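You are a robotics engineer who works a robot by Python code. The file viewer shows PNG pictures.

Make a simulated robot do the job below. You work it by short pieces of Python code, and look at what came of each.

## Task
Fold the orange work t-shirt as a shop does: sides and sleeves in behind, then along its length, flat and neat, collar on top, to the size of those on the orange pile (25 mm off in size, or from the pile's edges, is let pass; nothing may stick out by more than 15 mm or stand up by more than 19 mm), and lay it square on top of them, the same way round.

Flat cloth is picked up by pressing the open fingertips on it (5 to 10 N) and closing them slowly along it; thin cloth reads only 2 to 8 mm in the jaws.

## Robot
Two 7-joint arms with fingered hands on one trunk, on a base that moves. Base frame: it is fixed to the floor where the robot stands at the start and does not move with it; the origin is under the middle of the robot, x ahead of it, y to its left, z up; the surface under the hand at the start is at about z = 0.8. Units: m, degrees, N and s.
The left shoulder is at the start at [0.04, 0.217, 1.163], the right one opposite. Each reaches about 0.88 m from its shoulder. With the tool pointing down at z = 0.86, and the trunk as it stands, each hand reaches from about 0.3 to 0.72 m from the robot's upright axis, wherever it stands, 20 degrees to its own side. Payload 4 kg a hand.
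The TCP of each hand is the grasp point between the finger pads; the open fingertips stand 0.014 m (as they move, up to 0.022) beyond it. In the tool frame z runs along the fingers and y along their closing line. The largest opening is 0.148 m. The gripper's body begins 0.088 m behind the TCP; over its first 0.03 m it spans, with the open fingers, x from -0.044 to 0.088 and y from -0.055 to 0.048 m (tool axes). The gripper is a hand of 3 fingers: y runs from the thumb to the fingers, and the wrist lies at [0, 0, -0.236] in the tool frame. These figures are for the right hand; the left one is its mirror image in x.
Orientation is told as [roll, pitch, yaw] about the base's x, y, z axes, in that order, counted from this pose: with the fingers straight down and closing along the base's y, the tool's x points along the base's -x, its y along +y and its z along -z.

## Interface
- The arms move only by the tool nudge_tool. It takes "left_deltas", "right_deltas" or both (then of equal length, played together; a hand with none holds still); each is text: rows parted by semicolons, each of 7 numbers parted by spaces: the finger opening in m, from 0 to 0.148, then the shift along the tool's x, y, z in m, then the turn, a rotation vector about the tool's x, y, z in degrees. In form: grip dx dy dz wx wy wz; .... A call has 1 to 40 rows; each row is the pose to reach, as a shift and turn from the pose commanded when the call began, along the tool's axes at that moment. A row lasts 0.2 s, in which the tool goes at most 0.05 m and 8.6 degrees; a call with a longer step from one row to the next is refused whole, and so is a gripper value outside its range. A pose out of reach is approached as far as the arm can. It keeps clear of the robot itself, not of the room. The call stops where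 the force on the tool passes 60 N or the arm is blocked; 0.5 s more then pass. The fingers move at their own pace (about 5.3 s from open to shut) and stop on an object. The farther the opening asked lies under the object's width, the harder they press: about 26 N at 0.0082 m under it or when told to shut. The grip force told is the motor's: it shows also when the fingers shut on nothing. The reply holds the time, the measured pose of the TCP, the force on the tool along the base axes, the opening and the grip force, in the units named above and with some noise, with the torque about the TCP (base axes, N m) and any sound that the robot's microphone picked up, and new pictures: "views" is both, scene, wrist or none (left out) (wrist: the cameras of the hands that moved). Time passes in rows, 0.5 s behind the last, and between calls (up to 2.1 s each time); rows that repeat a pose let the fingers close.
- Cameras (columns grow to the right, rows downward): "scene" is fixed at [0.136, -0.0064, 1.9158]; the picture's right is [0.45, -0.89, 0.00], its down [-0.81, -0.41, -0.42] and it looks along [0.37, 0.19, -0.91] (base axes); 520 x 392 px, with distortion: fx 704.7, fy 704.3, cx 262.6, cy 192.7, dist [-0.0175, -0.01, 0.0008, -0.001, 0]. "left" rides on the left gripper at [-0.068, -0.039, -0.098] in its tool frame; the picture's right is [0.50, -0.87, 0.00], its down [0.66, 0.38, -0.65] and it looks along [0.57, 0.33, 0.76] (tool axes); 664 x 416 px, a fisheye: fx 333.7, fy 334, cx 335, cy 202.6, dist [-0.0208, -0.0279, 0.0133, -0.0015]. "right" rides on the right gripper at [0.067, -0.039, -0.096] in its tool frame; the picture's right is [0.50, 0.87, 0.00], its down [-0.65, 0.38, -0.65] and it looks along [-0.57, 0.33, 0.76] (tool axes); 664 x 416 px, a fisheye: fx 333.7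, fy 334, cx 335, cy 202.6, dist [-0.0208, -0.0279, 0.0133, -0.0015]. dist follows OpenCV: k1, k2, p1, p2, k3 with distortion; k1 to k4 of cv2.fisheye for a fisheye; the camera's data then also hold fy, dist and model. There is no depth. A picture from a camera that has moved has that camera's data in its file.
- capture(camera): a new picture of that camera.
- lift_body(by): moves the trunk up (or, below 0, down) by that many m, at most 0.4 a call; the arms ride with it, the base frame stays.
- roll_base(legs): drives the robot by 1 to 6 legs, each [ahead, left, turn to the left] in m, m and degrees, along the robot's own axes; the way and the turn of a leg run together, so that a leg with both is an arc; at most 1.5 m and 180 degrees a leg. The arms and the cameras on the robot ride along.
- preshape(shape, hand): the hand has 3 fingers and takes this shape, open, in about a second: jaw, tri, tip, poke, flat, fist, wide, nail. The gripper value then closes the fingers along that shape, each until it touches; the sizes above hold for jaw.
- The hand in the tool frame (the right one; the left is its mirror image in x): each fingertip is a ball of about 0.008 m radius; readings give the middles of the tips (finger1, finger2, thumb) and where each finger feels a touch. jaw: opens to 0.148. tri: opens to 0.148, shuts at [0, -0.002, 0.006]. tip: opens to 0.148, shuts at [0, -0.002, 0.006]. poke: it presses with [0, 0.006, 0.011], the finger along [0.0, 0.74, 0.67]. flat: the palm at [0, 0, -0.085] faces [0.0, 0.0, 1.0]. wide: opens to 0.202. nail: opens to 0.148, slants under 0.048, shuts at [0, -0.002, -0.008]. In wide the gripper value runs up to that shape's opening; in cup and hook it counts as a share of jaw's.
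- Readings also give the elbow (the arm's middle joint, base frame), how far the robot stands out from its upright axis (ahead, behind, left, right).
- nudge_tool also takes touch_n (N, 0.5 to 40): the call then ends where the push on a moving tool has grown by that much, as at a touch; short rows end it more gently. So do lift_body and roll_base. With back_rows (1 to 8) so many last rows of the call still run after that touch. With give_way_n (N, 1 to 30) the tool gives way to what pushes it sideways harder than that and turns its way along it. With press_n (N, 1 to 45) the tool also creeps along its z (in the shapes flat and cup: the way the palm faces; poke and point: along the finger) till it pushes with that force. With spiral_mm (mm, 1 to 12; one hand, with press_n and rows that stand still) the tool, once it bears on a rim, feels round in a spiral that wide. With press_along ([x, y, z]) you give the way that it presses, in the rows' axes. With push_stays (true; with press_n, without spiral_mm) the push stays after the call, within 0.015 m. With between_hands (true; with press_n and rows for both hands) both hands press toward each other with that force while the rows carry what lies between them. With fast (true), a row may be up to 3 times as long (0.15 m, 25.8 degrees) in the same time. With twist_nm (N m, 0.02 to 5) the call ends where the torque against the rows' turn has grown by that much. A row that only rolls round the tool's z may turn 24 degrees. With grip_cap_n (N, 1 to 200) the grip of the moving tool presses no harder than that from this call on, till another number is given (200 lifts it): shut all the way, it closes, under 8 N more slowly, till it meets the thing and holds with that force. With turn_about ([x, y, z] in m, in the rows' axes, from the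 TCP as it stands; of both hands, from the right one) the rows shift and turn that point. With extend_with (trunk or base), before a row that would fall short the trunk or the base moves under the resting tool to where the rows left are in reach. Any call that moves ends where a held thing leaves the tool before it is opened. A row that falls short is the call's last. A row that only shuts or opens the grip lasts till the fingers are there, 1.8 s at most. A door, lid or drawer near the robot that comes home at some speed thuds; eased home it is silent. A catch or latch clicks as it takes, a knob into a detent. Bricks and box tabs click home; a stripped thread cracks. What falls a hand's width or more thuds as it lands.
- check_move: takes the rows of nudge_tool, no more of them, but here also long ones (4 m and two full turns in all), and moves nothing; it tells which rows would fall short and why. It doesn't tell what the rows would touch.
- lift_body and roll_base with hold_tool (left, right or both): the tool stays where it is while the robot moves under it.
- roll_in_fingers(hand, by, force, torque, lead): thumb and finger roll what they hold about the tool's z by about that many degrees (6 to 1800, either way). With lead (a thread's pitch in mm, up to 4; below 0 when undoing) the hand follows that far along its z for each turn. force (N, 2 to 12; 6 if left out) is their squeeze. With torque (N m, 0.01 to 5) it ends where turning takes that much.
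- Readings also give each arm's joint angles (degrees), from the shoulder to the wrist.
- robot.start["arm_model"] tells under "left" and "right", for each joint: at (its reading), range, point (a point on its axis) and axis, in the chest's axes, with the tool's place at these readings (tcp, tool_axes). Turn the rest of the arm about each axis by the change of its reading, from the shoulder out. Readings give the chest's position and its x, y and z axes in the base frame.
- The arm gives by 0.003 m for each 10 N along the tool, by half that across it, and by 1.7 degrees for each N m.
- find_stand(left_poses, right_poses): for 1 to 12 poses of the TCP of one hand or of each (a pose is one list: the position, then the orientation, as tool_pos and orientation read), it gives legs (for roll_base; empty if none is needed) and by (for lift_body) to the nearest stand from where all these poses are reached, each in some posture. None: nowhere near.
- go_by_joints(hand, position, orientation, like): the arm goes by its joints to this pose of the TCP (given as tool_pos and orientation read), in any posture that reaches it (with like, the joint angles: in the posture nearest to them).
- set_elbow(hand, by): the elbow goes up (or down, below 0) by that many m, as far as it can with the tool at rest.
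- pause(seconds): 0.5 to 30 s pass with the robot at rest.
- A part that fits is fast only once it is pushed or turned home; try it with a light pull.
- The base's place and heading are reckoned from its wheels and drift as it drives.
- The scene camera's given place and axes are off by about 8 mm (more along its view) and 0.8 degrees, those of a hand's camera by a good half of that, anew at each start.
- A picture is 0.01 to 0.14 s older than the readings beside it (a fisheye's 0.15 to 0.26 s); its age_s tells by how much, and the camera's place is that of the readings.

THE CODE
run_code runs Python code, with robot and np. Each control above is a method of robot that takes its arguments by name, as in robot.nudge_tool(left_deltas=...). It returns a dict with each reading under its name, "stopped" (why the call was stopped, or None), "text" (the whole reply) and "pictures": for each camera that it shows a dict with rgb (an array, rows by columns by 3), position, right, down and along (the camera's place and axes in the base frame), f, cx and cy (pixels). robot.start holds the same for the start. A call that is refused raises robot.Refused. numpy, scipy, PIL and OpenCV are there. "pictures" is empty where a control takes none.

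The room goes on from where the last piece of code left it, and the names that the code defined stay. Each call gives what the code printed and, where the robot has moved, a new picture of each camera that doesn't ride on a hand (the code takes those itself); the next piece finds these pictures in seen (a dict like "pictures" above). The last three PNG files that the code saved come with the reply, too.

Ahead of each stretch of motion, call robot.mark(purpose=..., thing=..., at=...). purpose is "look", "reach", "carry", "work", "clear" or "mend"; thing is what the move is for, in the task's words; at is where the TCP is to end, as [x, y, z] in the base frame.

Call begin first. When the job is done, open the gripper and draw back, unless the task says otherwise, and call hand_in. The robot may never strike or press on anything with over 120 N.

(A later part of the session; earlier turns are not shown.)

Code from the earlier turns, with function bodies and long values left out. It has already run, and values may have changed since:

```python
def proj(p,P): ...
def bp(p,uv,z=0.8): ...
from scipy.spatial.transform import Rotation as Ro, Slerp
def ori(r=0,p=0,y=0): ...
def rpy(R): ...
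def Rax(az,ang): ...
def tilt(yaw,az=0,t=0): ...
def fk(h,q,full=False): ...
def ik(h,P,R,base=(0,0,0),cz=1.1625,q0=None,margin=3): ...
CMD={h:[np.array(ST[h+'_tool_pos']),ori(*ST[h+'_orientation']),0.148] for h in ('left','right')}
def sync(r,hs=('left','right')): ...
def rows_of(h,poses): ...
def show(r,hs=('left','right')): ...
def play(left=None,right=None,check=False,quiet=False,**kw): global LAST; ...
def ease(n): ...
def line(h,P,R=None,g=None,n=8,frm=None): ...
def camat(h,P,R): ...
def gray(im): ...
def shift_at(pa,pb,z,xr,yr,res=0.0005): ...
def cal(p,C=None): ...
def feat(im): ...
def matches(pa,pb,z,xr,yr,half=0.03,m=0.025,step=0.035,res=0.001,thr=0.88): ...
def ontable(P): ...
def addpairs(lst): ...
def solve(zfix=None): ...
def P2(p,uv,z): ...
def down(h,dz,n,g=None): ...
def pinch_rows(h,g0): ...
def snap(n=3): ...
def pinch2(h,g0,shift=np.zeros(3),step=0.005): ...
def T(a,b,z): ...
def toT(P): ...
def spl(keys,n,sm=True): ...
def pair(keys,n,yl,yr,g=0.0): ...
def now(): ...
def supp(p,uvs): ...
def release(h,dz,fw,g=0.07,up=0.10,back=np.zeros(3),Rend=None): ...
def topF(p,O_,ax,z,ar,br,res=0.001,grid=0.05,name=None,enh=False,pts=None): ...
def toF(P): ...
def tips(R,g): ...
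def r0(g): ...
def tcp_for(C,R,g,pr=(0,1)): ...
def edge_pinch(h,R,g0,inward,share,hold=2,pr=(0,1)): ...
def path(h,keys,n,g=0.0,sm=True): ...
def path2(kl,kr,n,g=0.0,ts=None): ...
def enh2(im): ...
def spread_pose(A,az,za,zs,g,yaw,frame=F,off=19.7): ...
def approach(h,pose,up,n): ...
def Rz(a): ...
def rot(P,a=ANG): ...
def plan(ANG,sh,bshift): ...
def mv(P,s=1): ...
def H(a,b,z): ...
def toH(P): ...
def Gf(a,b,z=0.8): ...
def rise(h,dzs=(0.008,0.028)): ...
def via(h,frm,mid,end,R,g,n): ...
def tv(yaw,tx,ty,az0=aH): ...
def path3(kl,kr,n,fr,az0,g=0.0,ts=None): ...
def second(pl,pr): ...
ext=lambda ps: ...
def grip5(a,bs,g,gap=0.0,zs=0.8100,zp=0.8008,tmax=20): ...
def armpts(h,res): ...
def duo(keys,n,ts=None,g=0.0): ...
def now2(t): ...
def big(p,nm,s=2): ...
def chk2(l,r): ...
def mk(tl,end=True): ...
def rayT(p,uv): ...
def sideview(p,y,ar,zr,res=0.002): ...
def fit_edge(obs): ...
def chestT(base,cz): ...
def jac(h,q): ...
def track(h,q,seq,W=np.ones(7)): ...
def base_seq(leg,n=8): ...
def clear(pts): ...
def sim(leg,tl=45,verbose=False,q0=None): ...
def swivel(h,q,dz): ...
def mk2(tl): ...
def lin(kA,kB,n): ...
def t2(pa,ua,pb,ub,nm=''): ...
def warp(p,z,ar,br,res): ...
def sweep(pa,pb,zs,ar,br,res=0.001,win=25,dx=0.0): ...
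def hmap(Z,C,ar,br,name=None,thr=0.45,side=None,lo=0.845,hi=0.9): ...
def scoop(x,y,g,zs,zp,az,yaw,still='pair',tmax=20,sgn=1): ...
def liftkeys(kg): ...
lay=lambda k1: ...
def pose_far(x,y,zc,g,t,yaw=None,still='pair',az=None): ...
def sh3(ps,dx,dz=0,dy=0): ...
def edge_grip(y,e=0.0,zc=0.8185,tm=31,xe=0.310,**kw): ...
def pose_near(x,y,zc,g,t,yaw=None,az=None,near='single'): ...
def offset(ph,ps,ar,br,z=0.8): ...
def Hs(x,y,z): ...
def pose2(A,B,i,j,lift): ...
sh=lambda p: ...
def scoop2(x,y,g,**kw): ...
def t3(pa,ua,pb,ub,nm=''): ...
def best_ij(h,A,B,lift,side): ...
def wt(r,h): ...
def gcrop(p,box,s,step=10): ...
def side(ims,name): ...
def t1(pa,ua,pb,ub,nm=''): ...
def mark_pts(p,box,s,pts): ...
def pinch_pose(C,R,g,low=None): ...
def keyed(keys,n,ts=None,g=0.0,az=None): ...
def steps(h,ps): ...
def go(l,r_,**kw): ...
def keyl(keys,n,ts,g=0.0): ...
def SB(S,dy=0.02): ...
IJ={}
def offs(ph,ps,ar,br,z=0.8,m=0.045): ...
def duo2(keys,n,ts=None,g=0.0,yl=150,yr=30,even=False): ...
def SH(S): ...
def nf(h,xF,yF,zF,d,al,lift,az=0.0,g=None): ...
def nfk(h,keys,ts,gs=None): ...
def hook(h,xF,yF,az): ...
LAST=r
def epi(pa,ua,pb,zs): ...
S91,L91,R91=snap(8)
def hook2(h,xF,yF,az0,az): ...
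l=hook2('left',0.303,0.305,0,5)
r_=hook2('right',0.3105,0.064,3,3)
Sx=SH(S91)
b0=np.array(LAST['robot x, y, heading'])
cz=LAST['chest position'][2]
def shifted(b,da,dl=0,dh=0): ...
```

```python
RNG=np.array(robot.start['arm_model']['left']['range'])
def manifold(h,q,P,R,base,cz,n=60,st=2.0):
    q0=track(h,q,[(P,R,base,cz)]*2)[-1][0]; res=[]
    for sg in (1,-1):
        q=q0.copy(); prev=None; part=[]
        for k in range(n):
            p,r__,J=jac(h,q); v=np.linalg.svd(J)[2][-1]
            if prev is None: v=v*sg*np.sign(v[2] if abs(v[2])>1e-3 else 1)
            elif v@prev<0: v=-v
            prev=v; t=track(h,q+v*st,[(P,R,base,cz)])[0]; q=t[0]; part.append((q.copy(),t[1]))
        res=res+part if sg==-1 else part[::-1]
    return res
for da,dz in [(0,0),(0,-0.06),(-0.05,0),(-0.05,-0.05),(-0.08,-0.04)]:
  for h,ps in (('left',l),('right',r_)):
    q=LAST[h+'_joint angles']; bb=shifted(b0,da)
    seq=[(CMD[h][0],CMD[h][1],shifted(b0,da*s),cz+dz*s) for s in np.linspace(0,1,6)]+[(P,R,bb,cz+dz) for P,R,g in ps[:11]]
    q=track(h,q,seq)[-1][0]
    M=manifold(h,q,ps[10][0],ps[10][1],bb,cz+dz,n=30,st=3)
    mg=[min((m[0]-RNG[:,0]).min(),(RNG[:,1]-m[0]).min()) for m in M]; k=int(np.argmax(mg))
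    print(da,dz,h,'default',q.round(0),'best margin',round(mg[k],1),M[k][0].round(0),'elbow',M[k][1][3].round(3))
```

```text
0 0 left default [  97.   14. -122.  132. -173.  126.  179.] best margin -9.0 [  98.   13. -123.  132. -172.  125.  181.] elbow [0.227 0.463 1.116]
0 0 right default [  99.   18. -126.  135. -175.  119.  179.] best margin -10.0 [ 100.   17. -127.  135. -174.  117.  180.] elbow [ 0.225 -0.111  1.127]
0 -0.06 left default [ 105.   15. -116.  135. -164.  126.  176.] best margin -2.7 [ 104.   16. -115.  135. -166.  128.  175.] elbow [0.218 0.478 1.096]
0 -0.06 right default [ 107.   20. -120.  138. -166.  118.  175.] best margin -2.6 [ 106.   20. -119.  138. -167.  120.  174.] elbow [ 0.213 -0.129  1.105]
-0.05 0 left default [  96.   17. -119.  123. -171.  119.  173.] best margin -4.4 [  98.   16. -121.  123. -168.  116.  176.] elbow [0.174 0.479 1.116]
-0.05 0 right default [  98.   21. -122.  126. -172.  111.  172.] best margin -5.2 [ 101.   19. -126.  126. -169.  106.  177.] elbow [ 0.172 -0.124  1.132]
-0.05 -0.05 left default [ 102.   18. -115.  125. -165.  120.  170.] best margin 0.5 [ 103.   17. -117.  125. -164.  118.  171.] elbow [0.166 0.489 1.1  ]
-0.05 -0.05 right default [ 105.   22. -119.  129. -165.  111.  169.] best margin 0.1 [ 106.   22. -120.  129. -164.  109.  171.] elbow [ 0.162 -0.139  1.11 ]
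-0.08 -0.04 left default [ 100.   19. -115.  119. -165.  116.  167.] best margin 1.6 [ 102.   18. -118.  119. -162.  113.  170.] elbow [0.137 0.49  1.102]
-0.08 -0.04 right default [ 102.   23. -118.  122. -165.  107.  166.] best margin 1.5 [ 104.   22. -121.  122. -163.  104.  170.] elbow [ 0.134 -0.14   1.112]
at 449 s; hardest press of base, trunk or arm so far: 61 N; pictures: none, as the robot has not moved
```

```python
for dz in (-0.08,-0.10,-0.12,-0.14,-0.16):
    out=[]
    for h,ps in (('left',l),('right',r_)):
        q=LAST[h+'_joint angles']
        seq=[(CMD[h][0],CMD[h][1],b0,cz+dz*s) for s in np.linspace(0,1,6)]+[(P,R,b0,cz+dz) for P,R,g in ps]
        tr=track(h,q,seq); Q=np.array([t[0] for t in tr])
        out.append((Q[:,3].max().round(),Q[:,4].min().round(),Q[:,6].max().round(), np.round(min(t[1][3:,2].min() for t in tr),3)))
    print(dz,out)
for lf in (5,10,15,22,30):
    out=[]
    for h,a in (('left',(0.3,0.305,0.8165,0.043,42,lf,5)),('right',(0.3075,0.064,0.8165,0.043,42,lf,3))):
        P,R,g=nf(h,*a); ps=line(h,P,R,n=12)
        tr=track(h,LAST[h+'_joint angles'],[(P,R,b0,cz) for P,R,g in ps]); out.append(tr[-1][0].round(0))
    print('lift',lf,out)
for az in (-10,0,10,20):
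    out=[]
    for h,a in (('left',(0.3,0.305,0.8165,0.043,42,15,az)),('right',(0.3075,0.064,0.8165,0.043,42,15,-az))):
        P,R,g=nf(h,*a); ps=line(h,P,R,n=12)
        tr=track(h,LAST[h+'_joint angles'],[(P,R,b0,cz) for P,R,g in ps]); out.append(tr[-1][0].round(0))
    print('az',az,out)
```

```text
-0.08 [(np.float64(136.0), np.float64(-161.0), np.float64(175.0), np.float64(0.939)), (np.float64(139.0), np.float64(-162.0), np.float64(174.0), np.float64(0.939))]
-0.1 [(np.float64(136.0), np.float64(-158.0), np.float64(173.0), np.float64(0.939)), (np.float64(139.0), np.float64(-159.0), np.float64(172.0), np.float64(0.939))]
-0.12 [(np.float64(136.0), np.float64(-155.0), np.float64(172.0), np.float64(0.939)), (np.float64(139.0), np.float64(-155.0), np.float64(171.0), np.float64(0.939))]
-0.14 [(np.float64(135.0), np.float64(-152.0), np.float64(170.0), np.float64(0.939)), (np.float64(138.0), np.float64(-152.0), np.float64(169.0), np.float64(0.939))]
-0.16 [(np.float64(134.0), np.float64(-149.0), np.float64(168.0), np.float64(0.939)), (np.float64(138.0), np.float64(-149.0), np.float64(166.0), np.float64(0.939))]
lift 5 [array([  94.,   23., -119.,  138., -181.,  121.,  176.]), array([  96.,   28., -122.,  139., -182.,  111.,  174.])]
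lift 10 [array([  96.,   18., -120.,  135., -178.,  124.,  178.]), array([  98.,   23., -124.,  138., -179.,  115.,  177.])]
lift 15 [array([  97.,   14., -121.,  132., -174.,  127.,  179.]), array([  99.,   18., -125.,  135., -175.,  119.,  178.])]
lift 22 [array([  98.,    8., -122.,  127., -168.,  130.,  179.]), array([ 101.,   11., -127.,  131., -170.,  123.,  180.])]
lift 30 [array([  99.,    3., -124.,  121., -162.,  133.,  178.]), array([ 101.,    5., -128.,  126., -164.,  126.,  180.])]
az -10 [array([  96.,   22., -123.,  138., -183.,  119.,  169.]), array([  99.,   22., -126.,  138., -180.,  115.,  173.])]
az 0 [array([  97.,   16., -122.,  135., -177.,  125.,  176.]), array([  99.,   16., -125.,  134., -173.,  120.,  180.])]
az 10 [array([  97.,   12., -120.,  129., -171.,  129.,  181.]), array([  99.,   12., -123.,  129., -167.,  124.,  185.])]
az 20 [array([  96.,    8., -119.,  123., -165.,  132.,  185.]), array([  99.,    9., -122.,  123., -160.,  126.,  189.])]
at 449 s; hardest press of base, trunk or arm so far: 61 N; pictures: none, as the robot has not moved
```

```python
robot.mark(purpose='reach',thing='orange work t-shirt',at=list(map(float,l[-1][0])))
r=robot.lift_body(by=-0.13,hold_tool='both'); LAST=r; show(r)
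for h in ('left','right'): print(h,wt(r,h),(np.array(r[h+'_tool_pos'])-CMD[h][0]).round(4),np.degrees(Ro.from_matrix(ori(*r[h+'_orientation'])@CMD[h][1].T).magnitude()).round(2))
print(chk2(l,r_))
S92,L92,R92=snap(3)
side([gcrop(L92,(180,120,420,330),4),gcrop(R92,(260,120,500,330),4)],'b.png')
```

```text
t 451.8 stopped None
left [0.2219, 0.358, 0.8215] [-7.3, 3.3, -171.1] F [0.7, -0.1, 1.7] gap 0.0445 gf 0.0 q [108.7, 29.9, -94.0, 111.4, -117.3, 117.9, 130.8]
   tips [[-0.0269, 0.0156, 0.0061], [0.0269, 0.0159, 0.0056], [0.0004, -0.0308, 0.0055]] elbow [0.094, 0.58, 1.053]
right [0.2726, 0.0902, 0.8213] [-7.2, -4.0, 11.8] F [0.1, -0.3, 2.7] gap 0.0462 gf 0.0 q [112.7, 30.6, -99.7, 111.1, -112.9, 111.1, 129.9]
   tips [[0.027, 0.0154, 0.0069], [-0.0276, 0.0154, 0.0056], [-0.0003, -0.031, 0.0061]] elbow [0.205, -0.161, 1.071]
base [-0.1969, 0.1575, 9.2] chest [-0.1929, 0.1564, 0.9474]
   hardest press of base, trunk or arm so far 61 N
   stops so far 1
left [array([0.3008, 0.3054, 0.8155]), array([0.2472, 0.3055, 0.8119]), array([0.2739, 0.3516, 0.82  ])] [-0.0021  0.0002 -0.0007] 0.83
right [array([0.256 , 0.0609, 0.8107]), array([0.3103, 0.064 , 0.8158]), array([0.2853, 0.0165, 0.8192])] [-0.0007 -0.0001 -0.0003] 0.27
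every row is in reach
at 453 s; hardest press of base, trunk or arm so far: 61 N; pictures: scene, b.png
```

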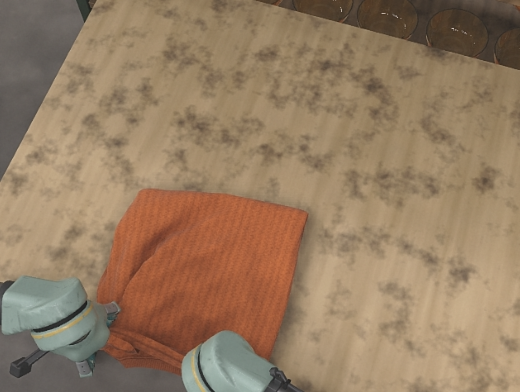

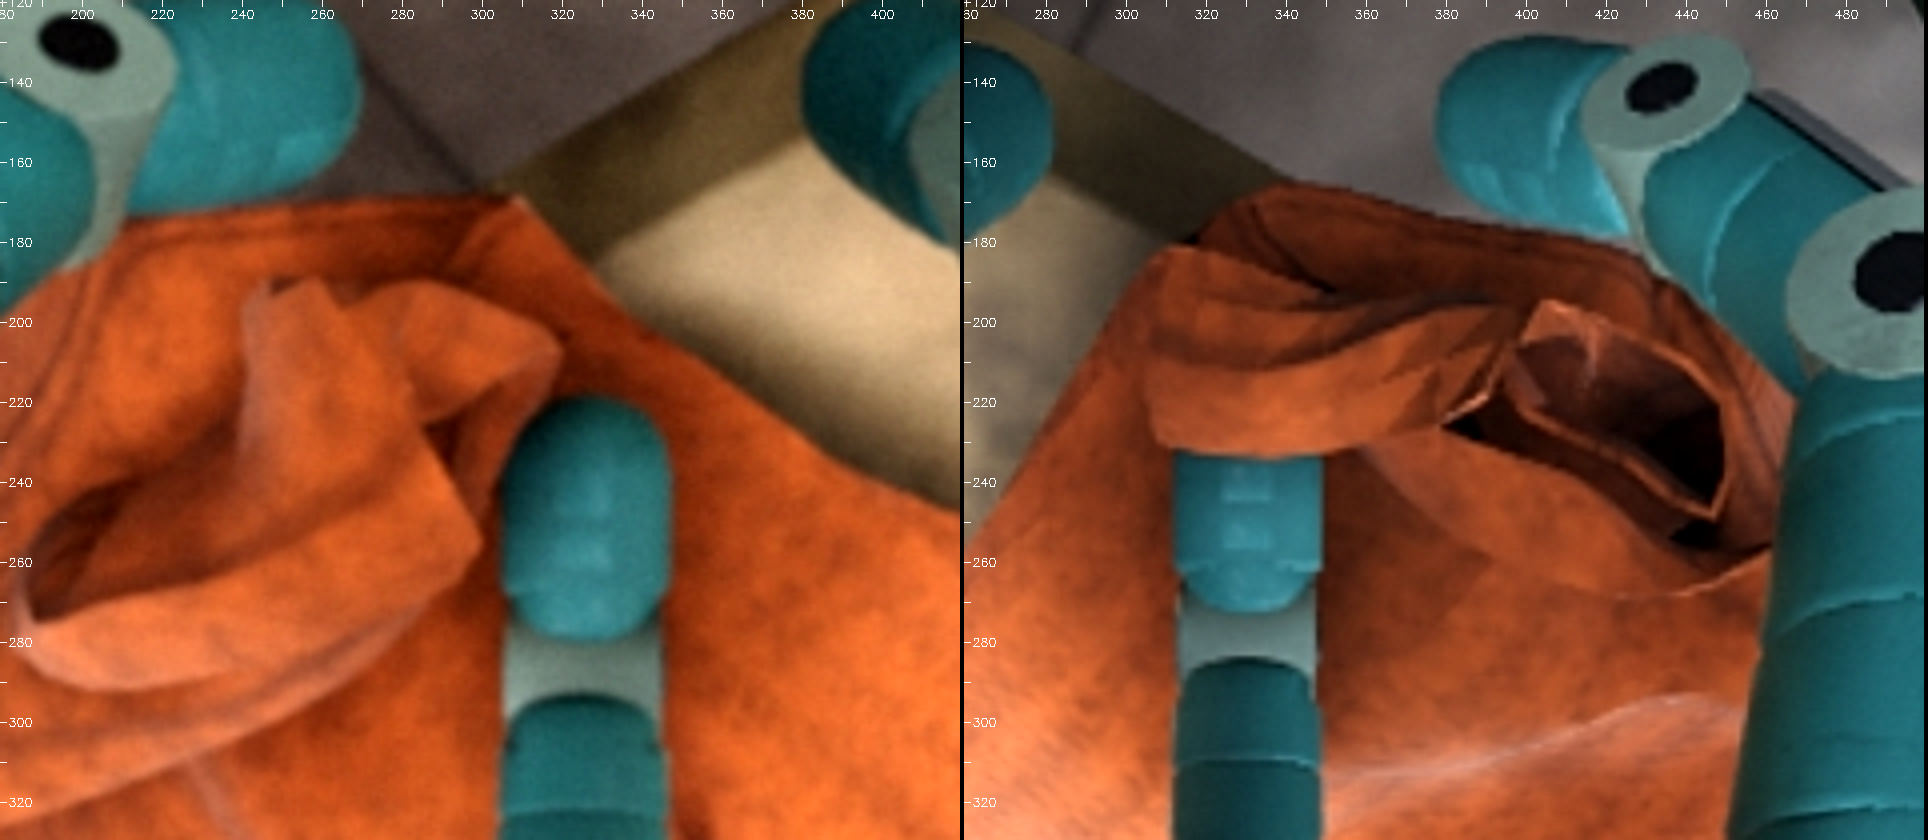

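```python
print(LAST['time_s'],LAST['chest position'])
assert abs(LAST['time_s']-451.8)<0.2
sync(LAST)
l=hook2('left',0.302,0.305,0,5); r_=hook2('right',0.3103,0.064,3,3)
robot.mark(purpose='reach',thing='orange work t-shirt',at=list(map(float,l[-1][0])))
r=go(l[:16],r_[:16])
for h in ('left','right'): print(h,wt(r,h))
S93,L93,R93=snap(3)
big(L93,'b'); big(R93,'c')
```

```text
451.8 [-0.1929, 0.1564, 0.9474]
t 456.9 stopped None
left [0.2309, 0.3505, 0.8144] [-11.7, 31.7, -166.4] F [-0.1, 1.1, -0.4] gap 0.0185 gf 0.1 q [111.7, 24.0, -100.7, 130.2, -143.2, 121.2, 160.1]
   tips [[-0.0158, 0.009, 0.0061], [0.0149, 0.0091, 0.0064], [0.0013, -0.0181, 0.0055]] elbow [0.108, 0.548, 1.071]
right [0.2779, 0.0986, 0.8153] [-12.0, -31.7, 11.7] F [-1.1, -3.4, 3.0] gap 0.0157 gf 2.7 q [115.6, 27.2, -105.3, 132.2, -139.8, 110.7, 159.0]
   tips [[0.0087, 0.0037, 0.0029], [-0.0107, 0.0051, 0.0043], [0.0003, -0.0119, 0.0042]] elbow [0.204, -0.141, 1.087]
base [-0.197, 0.1575, 9.2] chest [-0.1932, 0.1565, 0.9479]
   left joints allow a turn about the tool's z of [360.0, -30.0]
   right joints allow a turn about the tool's z of [40.0, -360.0]
   hardest press of base, trunk or arm so far 61 N
   stops so far 1
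left [array([0.2988, 0.3054, 0.8153]), array([0.2726, 0.3032, 0.7995]), array([0.2817, 0.3305, 0.8136])]
right [array([0.284 , 0.0582, 0.8077]), array([0.3013, 0.0601, 0.8164]), array([0.2909, 0.043 , 0.8138])]
at 457 s; hardest press of base, trunk or arm so far: 61 N; pictures: scene, b.png, c.png
```

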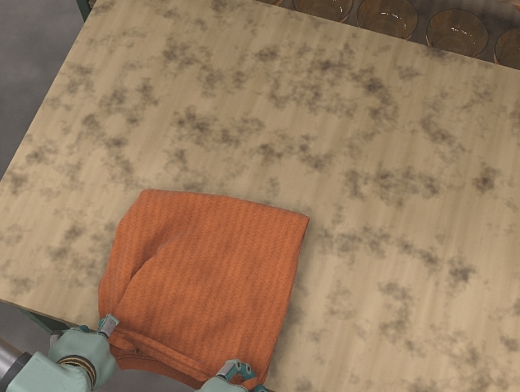

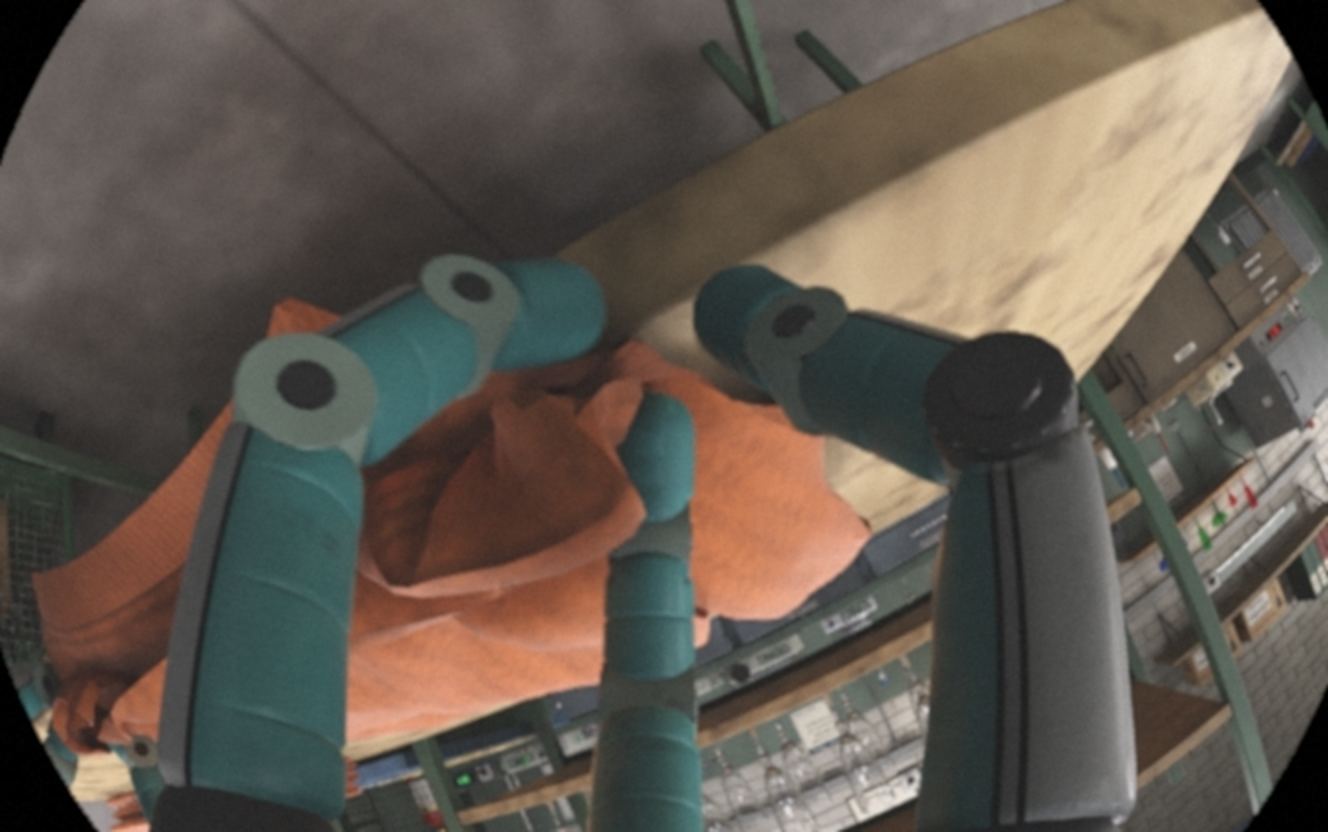

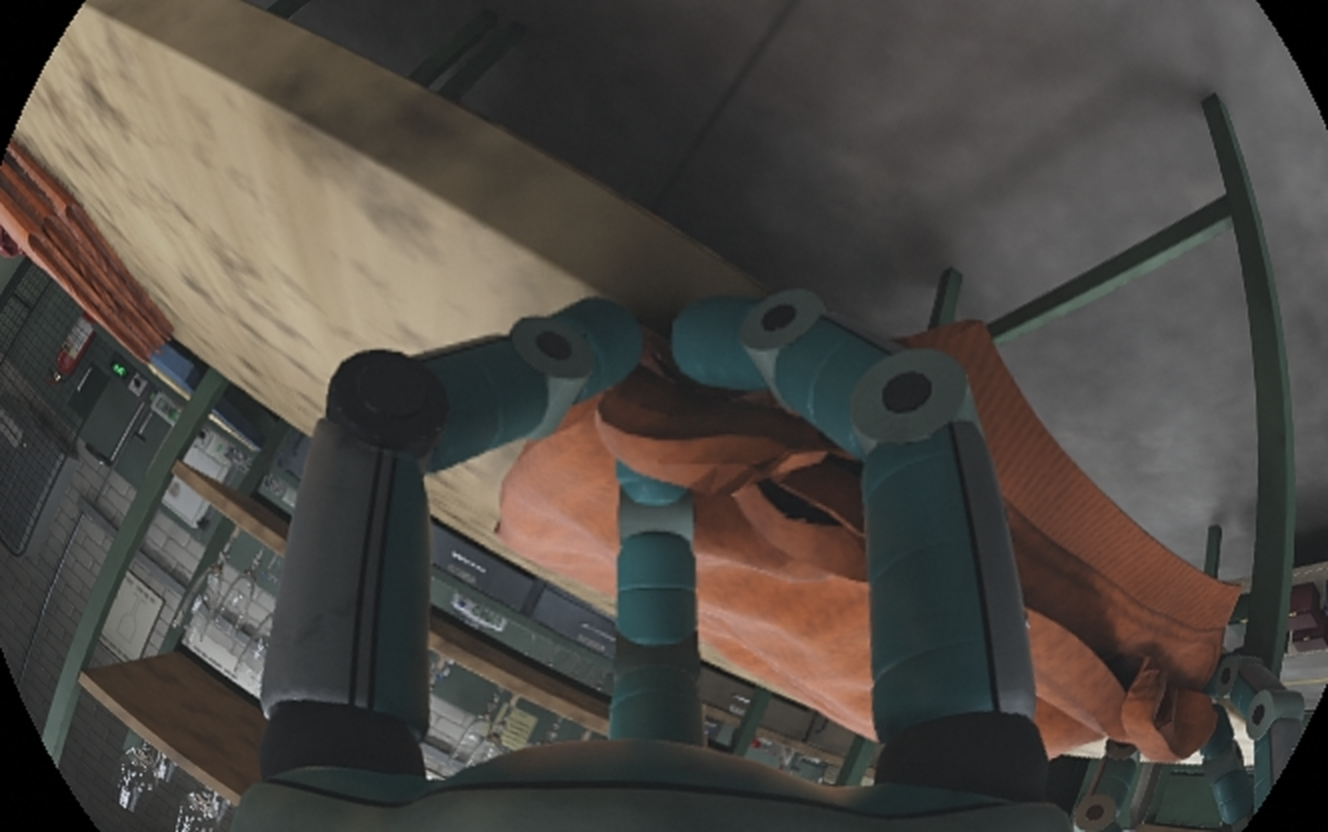

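```python
S93,L93,R93=snap(10)
def gam(a,g=0.6): return (255*(a/255.)**g).astype(np.uint8)
side([gam(gcrop(L93,(220,110,400,260),7))],'a.png')
side([gam(gcrop(R93,(260,120,460,270),7))],'b.png')
side([gam(gcrop(R93,(560,270,664,416),6)),gam(gcrop(L93,(0,270,104,416),6))],'c.png')
print(toT(cal(L93)['position']).round(3),toT(cal(R93)['position']).round(3))
print(epi(L93,(316,170),R93,(0.79,0.795,0.8,0.805,0.81)))
```

```text
[0.178 0.324 0.862] [0.167 0.032 0.868]
[(0.79, [0.308, 0.31], [578.0, 333.0]), (0.795, [0.299, 0.311], [586.0, 338.0]), (0.8, [0.29, 0.312], [593.0, 344.0]), (0.805, [0.281, 0.313], [601.0, 350.0]), (0.81, [0.272, 0.314], [608.0, 356.0])]
at 457 s; hardest press of base, trunk or arm so far: 61 N; pictures: a.png, b.png, c.png
```

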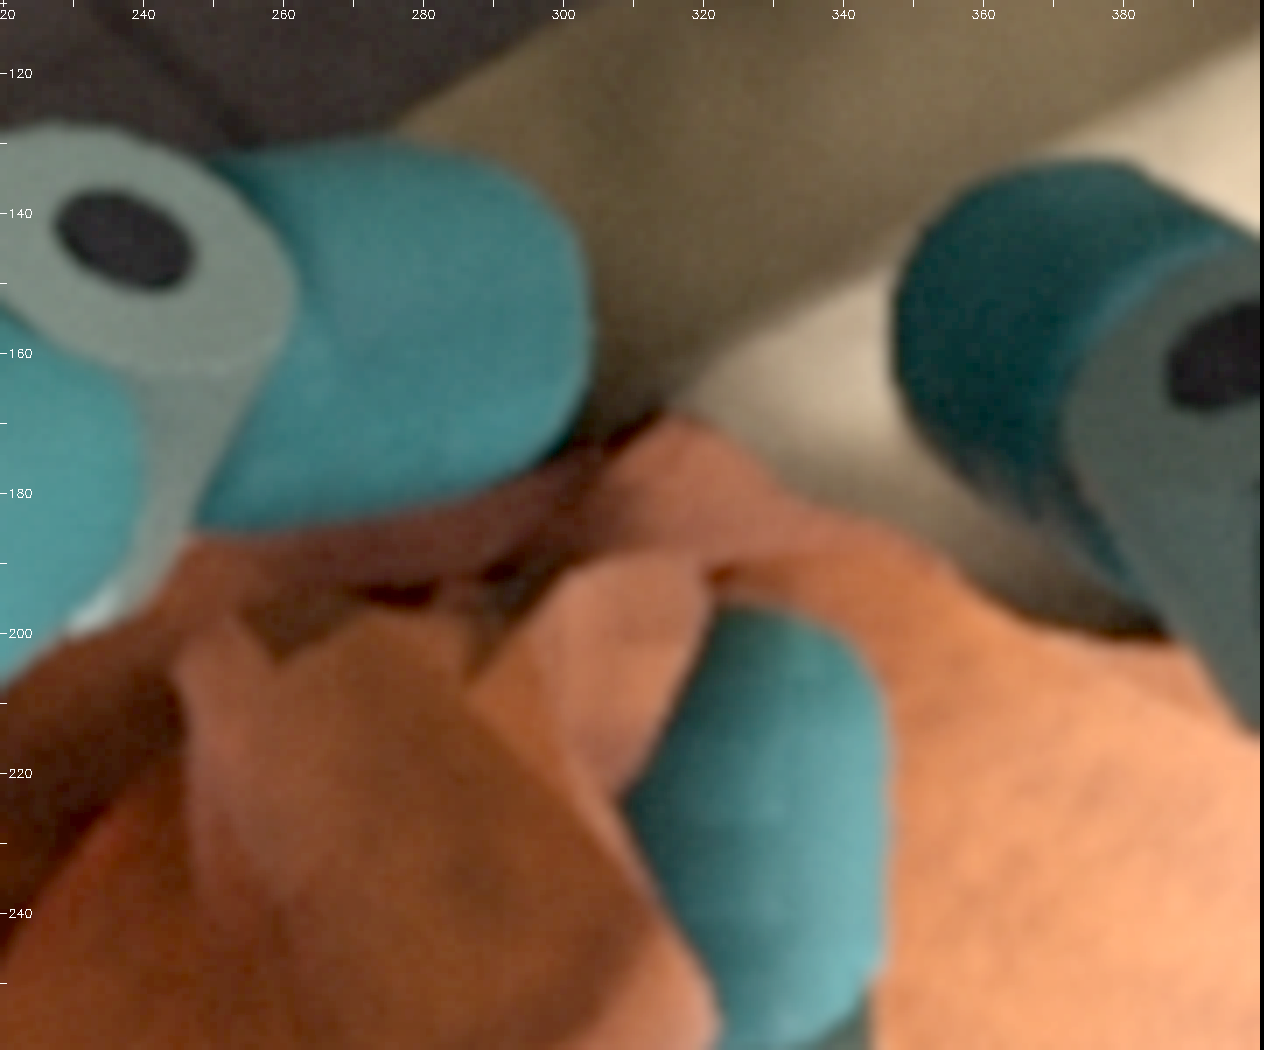

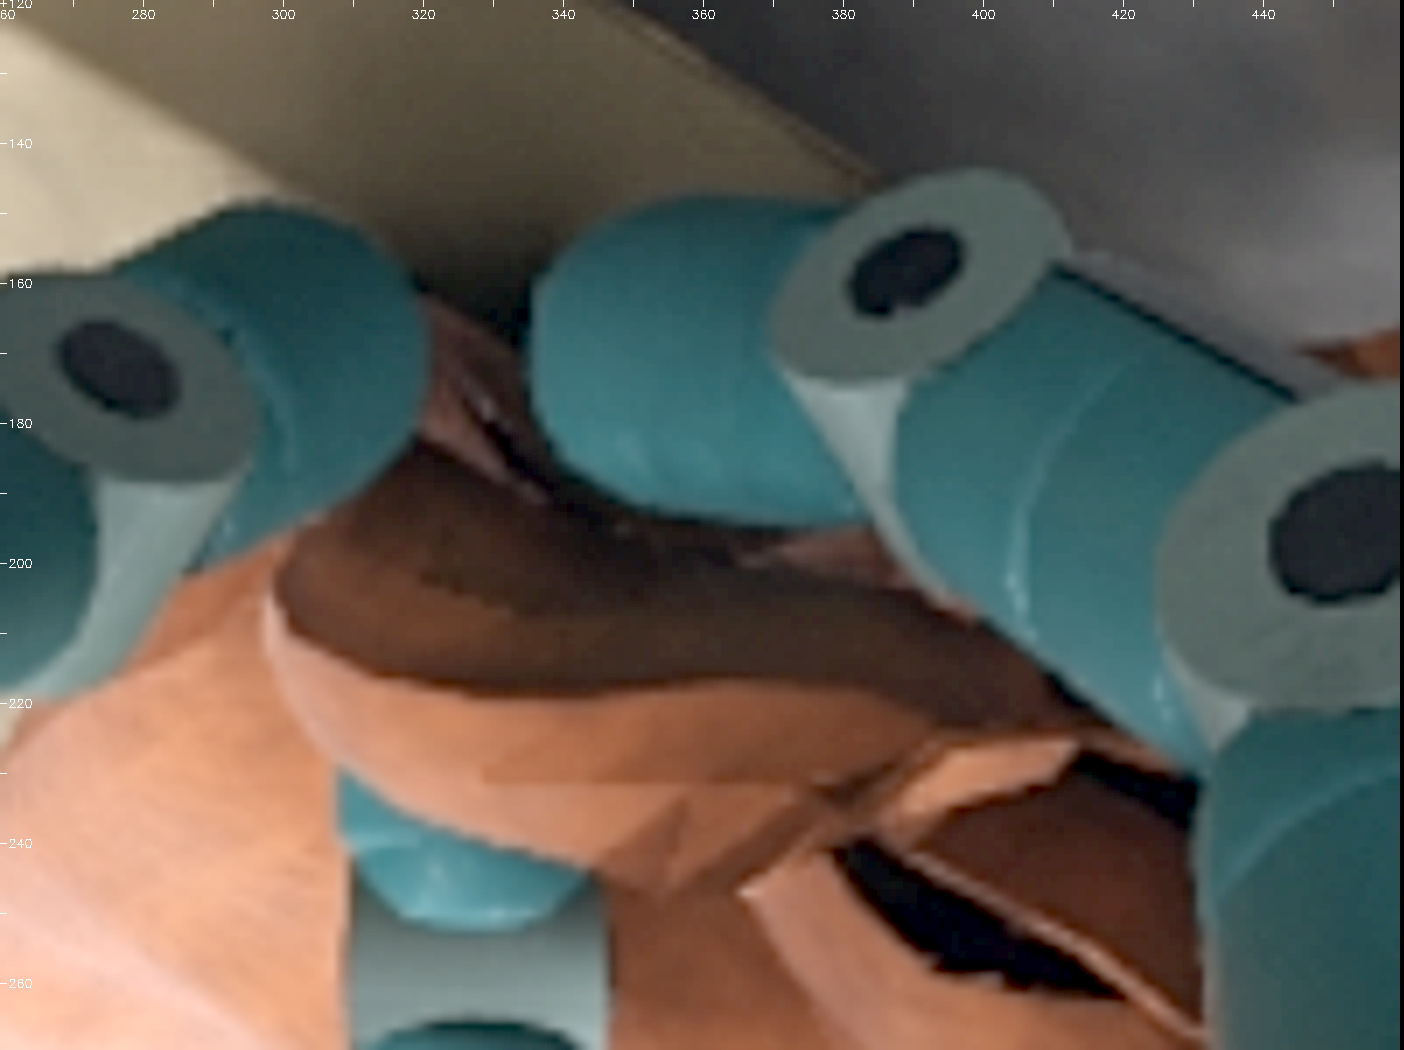

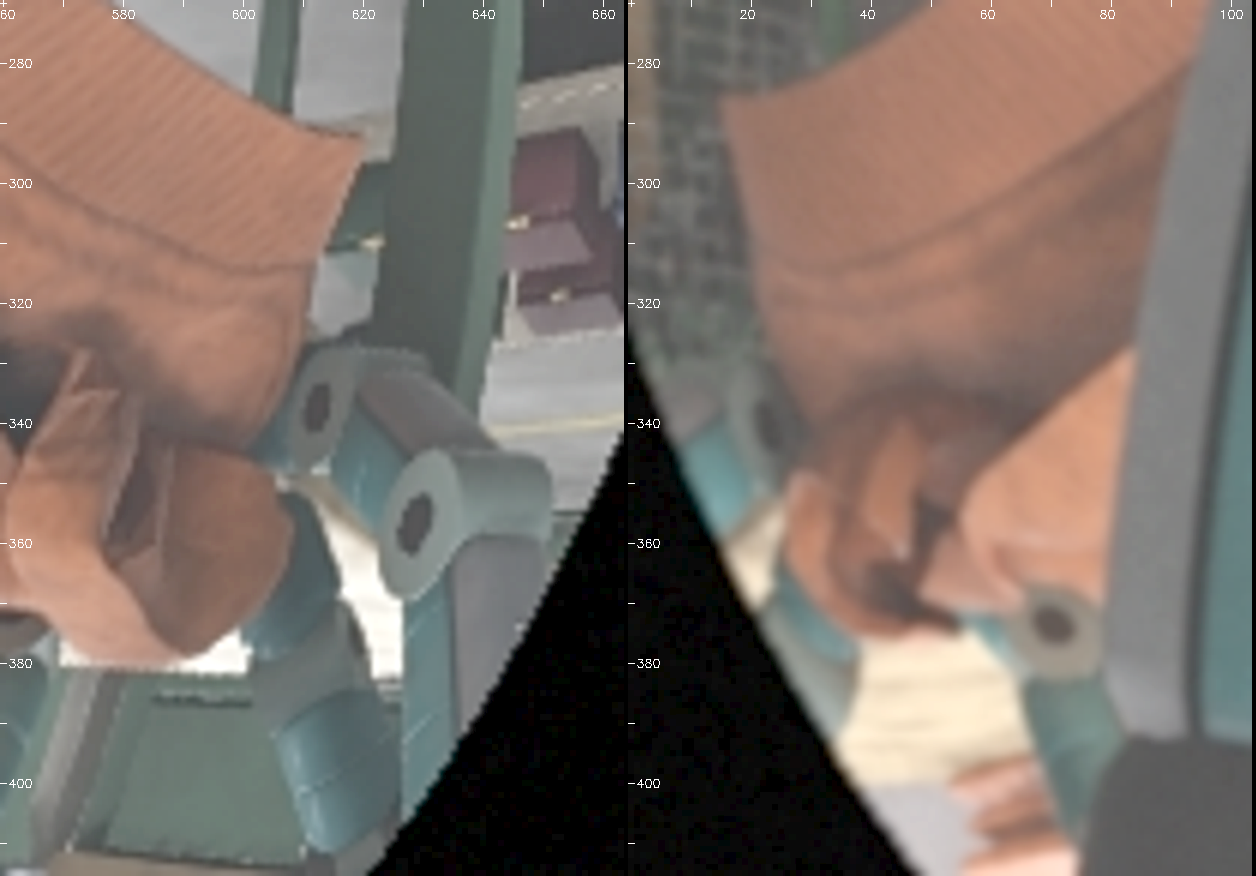

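```python
def aty(p,uv,y):
    c=cal(p); O=toT(c['position']); X=toT(bp(c,np.array(uv,float),0.7)[0]); 
    if abs(X[1]-O[1])<1e-6: return None
    s=(y-O[1])/(X[1]-O[1]); return (O+s*(X-O)).round(4)
t1(L93,(143,149),R93,(620,293),'left collar tip'); t1(L93,(16,286),R93,(490,161),'right collar tip')
for uv,ys in [((612,314),(0.262,0.268)),((610,325),(0.275,0.285)),((607,335),(0.285,0.295)),((601,343),(0.295,0.305,0.312))]:
    print('L side',uv,[aty(R93,uv,y).tolist() for y in ys])
for uv,ys in [((21,313),(0.095,0.1)),((23,327),(0.08,0.085)),((27,337),(0.07,0.075)),((30,343),(0.06,0.068))]:
    print('R side',uv,[aty(L93,uv,y).tolist() for y in ys])
for h,p in (('left',R93),('right',L93)):
    print(h,[proj(cal(p),T(*w)).round(0).tolist() for w in wt(LAST,h)])
for h,p in (('left',L93),('right',R93)):
    print(h,[proj(cal(p),T(*w)).round(0).tolist() for w in wt(LAST,h)])
print(epi(R93,(322,163),L93,(0.79,0.795,0.8,0.805,0.81)))
print(epi(R93,(333,186),L93,(0.79,0.795,0.8,0.805,0.81)))
print(LAST['text'])
side([gcrop(S93,(80,300,300,392),6)],'a.png')
```

```text
left collar tip [0.2519 0.2616 0.7756] [[-0.5, -0.7], [-0.3, 0.3]]
right collar tip [0.2588 0.1057 0.7729] [[-0.3, -0.4], [-0.5, 0.6]]
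L side (612, 314) [[0.2564, 0.262, 0.7905], [0.2587, 0.268, 0.7885]]
L side (610, 325) [[0.2616, 0.275, 0.7947], [0.2655, 0.285, 0.7917]]
L side (607, 335) [[0.2665, 0.285, 0.7996], [0.2704, 0.295, 0.797]]
L side (601, 343) [[0.2748, 0.295, 0.8034], [0.2789, 0.305, 0.801], [0.2818, 0.312, 0.7993]]
R side (21, 313) [[0.2653, 0.095, 0.7879], [0.2634, 0.1, 0.7895]]
R side (23, 327) [[0.2711, 0.08, 0.7936], [0.2692, 0.085, 0.795]]
R side (27, 337) [[0.2773, 0.07, 0.7983], [0.2754, 0.075, 0.7995]]
R side (30, 343) [[0.2833, 0.06, 0.8004], [0.2801, 0.068, 0.8023]]
left [[578.0, 359.0], [607.0, 341.0], [603.0, 363.0]]
right [[32.0, 353.0], [52.0, 364.0], [35.0, 363.0]]
left [[323.0, 218.0], [278.0, 162.0], [371.0, 166.0]]
right [[346.0, 183.0], [326.0, 213.0], [302.0, 180.0]]
[(0.79, [0.314, 0.049], [53.0, 336.0]), (0.795, [0.305, 0.048], [45.0, 341.0]), (0.8, [0.295, 0.047], [37.0, 347.0]), (0.805, [0.286, 0.046], [29.0, 352.0]), (0.81, [0.276, 0.045], [21.0, 358.0])]
[(0.79, [0.33, 0.063], [72.0, 334.0]), (0.795, [0.319, 0.061], [63.0, 339.0]), (0.8, [0.309, 0.059], [54.0, 345.0]), (0.805, [0.299, 0.057], [45.0, 351.0]), (0.81, [0.288, 0.055], [35.0, 356.0])]
time_s: 456.9
left_tool_pos: [0.2309, 0.3505, 0.8144]
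left_orientation: [-11.7, 31.7, -166.4]
left_ft_force: [-0.1, 1.1, -0.4]
left_ft_torque: [-0.11, -0.03, -0.05]
left_finger_gap: 0.0185
left_gripper_force: 0.1
left_shape: jaw
left_fingertips: [[-0.0158, 0.009, 0.0061], [0.0149, 0.0091, 0.0064], [0.0013, -0.0181, 0.0055]]
left_joint angles: [111.7, 24.0, -100.7, 130.2, -143.2, 121.2, 160.1]
left_elbow: [0.108, 0.548, 1.071]
right_tool_pos: [0.2779, 0.0986, 0.8153]
right_orientation: [-12.0, -31.7, 11.7]
right_ft_force: [-1.1, -3.4, 3.0]
right_ft_torque: [0.48, 0.1, 0.31]
right_finger_gap: 0.0157
right_gripper_force: 2.7
right_shape: jaw
right_fingertips: [[0.0087, 0.0037, 0.0029], [-0.0107, 0.0051, 0.0043], [0.0003, -0.0119, 0.0042]]
right_joint angles: [115.6, 27.2, -105.3, 132.2, -139.8, 110.7, 159.0]
right_elbow: [0.204, -0.141, 1.087]
left joints allow a turn about the tool's z of: [360.0, -30.0]
right joints allow a turn about the tool's z of: [40.0, -360.0]
trunk travel left (down, up): [-0.119, 0.387]
robot x, y, heading: [-0.197, 0.1575, 9.2]
stands out: [0.49, 0.28, 0.4, 0.42]
chest position: [-0.1932, 0.1565, 0.9479]
chest axes: [[0.9871, 0.1599, -0.0039], [-0.1599, 0.9871, 0.0], [0.0038, 0.0007, 1.0]]
hardest press of base, trunk or arm so far: 61 N
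stops so far: 1
at 457 s; hardest press of base, trunk or arm so far: 61 N; pictures: a.png
```

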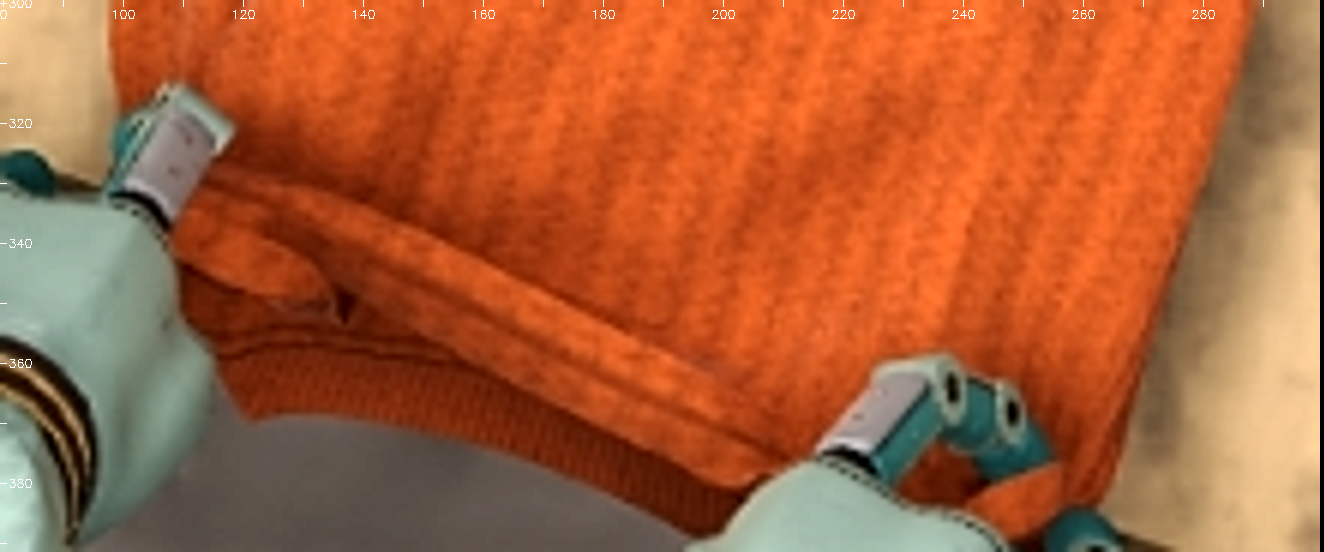

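```python
def kk(xF,zF,xN,zN,yF,lift,az):
    dx=(xF-xN)/np.cos(np.radians(az)); return [xF,yF,zF,np.hypot(dx,zF-zN),np.degrees(np.arctan2(zF-zN,dx)),lift,az]
XE={'left':0.290,'right':0.2965}; YF={'left':0.304,'right':0.064}; AZH={'left':5,'right':3}
def kh(h,rows): return [kk(XE[h]+a,zF,XE[h]+b,zN,YF[h],lf,AZH[h]) for a,zF,b,zN,lf in rows]
rowsL=[(0.009,0.8174,-0.017,0.8012,12),(0.011,0.822,-0.026,0.802,13),(0.014,0.826,-0.031,0.801,15),(0.026,0.827,-0.032,0.793,18),(0.035,0.823,-0.031,0.784,19),(0.035,0.815,-0.031,0.780,19)]
rowsR=[(0.011,0.8174,-0.0155,0.8012,12),(0.011,0.822,-0.024,0.803,13),(0.014,0.826,-0.031,0.801,15),(0.026,0.827,-0.032,0.793,18),(0.035,0.823,-0.031,0.784,19),(0.035,0.8153,-0.031,0.780,19)]
l=nfk('left',kh('left',rowsL),[0,3,6,9,12,14]); r_=nfk('right',kh('right',rowsR),[0,4,6,9,12,14])
l+=[l[-1]]*2; r_+=[r_[-1]]*2
for h,ps in (('left',l),('right',r_)):
    for P,R,g in ps[:14]:
        t=[toT(P+x).round(4) for x in tips(R,max(g,0.004))]
        i,j=IJ[h]; print(h,round(g,3),'N',t[i],'F',t[j],'3rd',t[2])
print(steps('left',l),steps('right',r_)); print(chk2(l,r_))
robot.mark(purpose='mend',thing='orange work t-shirt',at=list(map(float,l[-1][0])))
r=go(l,r_)
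for h in ('left','right'): print(h,wt(r,h))
S94,L94,R94=snap(6)
big(L94,'b'); big(R94,'c')
```

```text
left 0.023 N [0.2696 0.3014 0.8016] F [0.2996 0.304  0.819 ] 3rd [0.2789 0.3318 0.8158]
left 0.028 N [0.2665 0.3011 0.8019] F [0.3002 0.304  0.8205] 3rd [0.2771 0.3348 0.8176]
left 0.032 N [0.264  0.3008 0.802 ] F [0.301 0.304 0.822] 3rd [0.2756 0.3375 0.8192]
left 0.036 N [0.2621 0.3006 0.802 ] F [0.3018 0.304  0.8236] 3rd [0.2743 0.3399 0.8209]
left 0.039 N [0.2606 0.3004 0.8019] F [0.3027 0.304  0.825 ] 3rd [0.2733 0.3421 0.8225]
left 0.043 N [0.259  0.3001 0.801 ] F [0.304 0.304 0.826] 3rd [0.2722 0.3446 0.8236]
left 0.049 N [0.2579 0.2998 0.7987] F [0.3071 0.304  0.8265] 3rd [0.2719 0.3483 0.8244]
left 0.055 N [0.2578 0.2994 0.7957] F [0.3117 0.304  0.8269] 3rd [0.2724 0.3525 0.8251]
left 0.061 N [0.258 0.299 0.793] F [0.316 0.304 0.827] 3rd [0.2732 0.3561 0.8256]
left 0.066 N [0.2583 0.2987 0.7902] F [0.3199 0.304  0.8264] 3rd [0.2741 0.3591 0.8253]
left 0.07 N [0.2588 0.2985 0.7868] F [0.3234 0.304  0.825 ] 3rd [0.2752 0.3618 0.824 ]
left 0.072 N [0.259  0.2983 0.784 ] F [0.325 0.304 0.823] 3rd [0.2757 0.363  0.8222]
left 0.072 N [0.2587 0.2983 0.7819] F [0.325  0.304  0.8197] 3rd [0.2759 0.3627 0.8196]
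left 0.07 N [0.259  0.2983 0.78  ] F [0.325 0.304 0.815] 3rd [0.2769 0.3615 0.8162]
right 0.02 N [0.28   0.0626 0.8022] F [0.3075 0.064  0.8182] 3rd [0.2922 0.0362 0.8152]
right 0.022 N [0.278  0.0625 0.8027] F [0.3075 0.064  0.8192] 3rd [0.2912 0.0345 0.8164]
right 0.025 N [0.2754 0.0624 0.803 ] F [0.3075 0.064  0.8205] 3rd [0.2897 0.0321 0.8178]
right 0.029 N [0.2725 0.0622 0.803 ] F [0.3075 0.064  0.822 ] 3rd [0.288  0.0293 0.8193]
right 0.035 N [0.2689 0.062  0.8026] F [0.3085 0.064  0.8242] 3rd [0.2861 0.0249 0.8216]
right 0.043 N [0.2655 0.0617 0.801 ] F [0.3105 0.064  0.826 ] 3rd [0.2846 0.0195 0.8236]
right 0.049 N [0.2641 0.0615 0.7984] F [0.3138 0.064  0.8265] 3rd [0.2846 0.0149 0.8244]
right 0.056 N [0.2641 0.0613 0.7955] F [0.3183 0.064  0.8269] 3rd [0.2858 0.0104 0.8251]
right 0.061 N [0.2645 0.0611 0.793 ] F [0.3225 0.064  0.827 ] 3rd [0.2872 0.0067 0.8255]
right 0.066 N [0.2648 0.0609 0.7902] F [0.3264 0.064  0.8264] 3rd [0.2886 0.0033 0.8252]
right 0.07 N [0.2653 0.0607 0.7868] F [0.3299 0.064  0.8249] 3rd [2.90e-01 3.00e-04 8.24e-01]
right 0.072 N [0.2655 0.0607 0.784 ] F [0.3315 0.064  0.823 ] 3rd [ 0.2907 -0.001   0.8221]
right 0.072 N [0.2652 0.0606 0.7819] F [0.3315 0.064  0.8199] 3rd [ 2.908e-01 -8.000e-04  8.196e-01]
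right 0.07 N [0.2655 0.0607 0.78  ] F [0.3315 0.064  0.8153] 3rd [2.917e-01 5.000e-04 8.163e-01]
(np.float64(0.0033), np.float64(1.79)) (np.float64(0.0032), np.float64(1.65))
every row is in reach
t 461.0 stopped None
left [0.2332, 0.3583, 0.808] [-19.0, 28.4, -166.6] F [-0.1, 1.0, 2.1] gap 0.0703 gf 0.1 q [112.6, 20.4, -104.1, 124.6, -140.3, 124.2, 156.4]
   tips [[-0.0368, 0.0208, 0.0057], [0.0376, 0.0208, 0.0063], [-0.0003, -0.0426, 0.0052]] elbow [0.116, 0.527, 1.077]
right [0.2829, 0.0874, 0.8086] [-19.2, -28.3, 11.7] F [-0.2, -3.1, 3.9] gap 0.0706 gf 0.0 q [116.4, 23.6, -108.7, 127.5, -137.3, 114.4, 155.5]
   tips [[0.0378, 0.0207, 0.0058], [-0.0378, 0.0201, 0.0057], [-0.0009, -0.0436, 0.0055]] elbow [0.207, -0.12, 1.094]
base [-0.1969, 0.1575, 9.2] chest [-0.1933, 0.1562, 0.9479]
   left_mean force [0.06, 1.09, 1.83]
   right_mean force [-0.46, -3.13, 3.55]
   left joints allow a turn about the tool's z of [350.0, -30.0]
   right joints allow a turn about the tool's z of [40.0, -350.0]
   hardest press of base, trunk or arm so far 61 N
   stops so far 1
left [array([0.3252, 0.3046, 0.8147]), array([0.2597, 0.299 , 0.7798]), array([0.2768, 0.3604, 0.8157])]
right [array([0.2645, 0.0598, 0.7799]), array([0.3309, 0.0627, 0.816 ]), array([2.916e-01, 5.000e-04, 8.171e-01])]
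at 461 s; hardest press of base, trunk or arm so far: 61 N; pictures: scene, b.png, c.png
```

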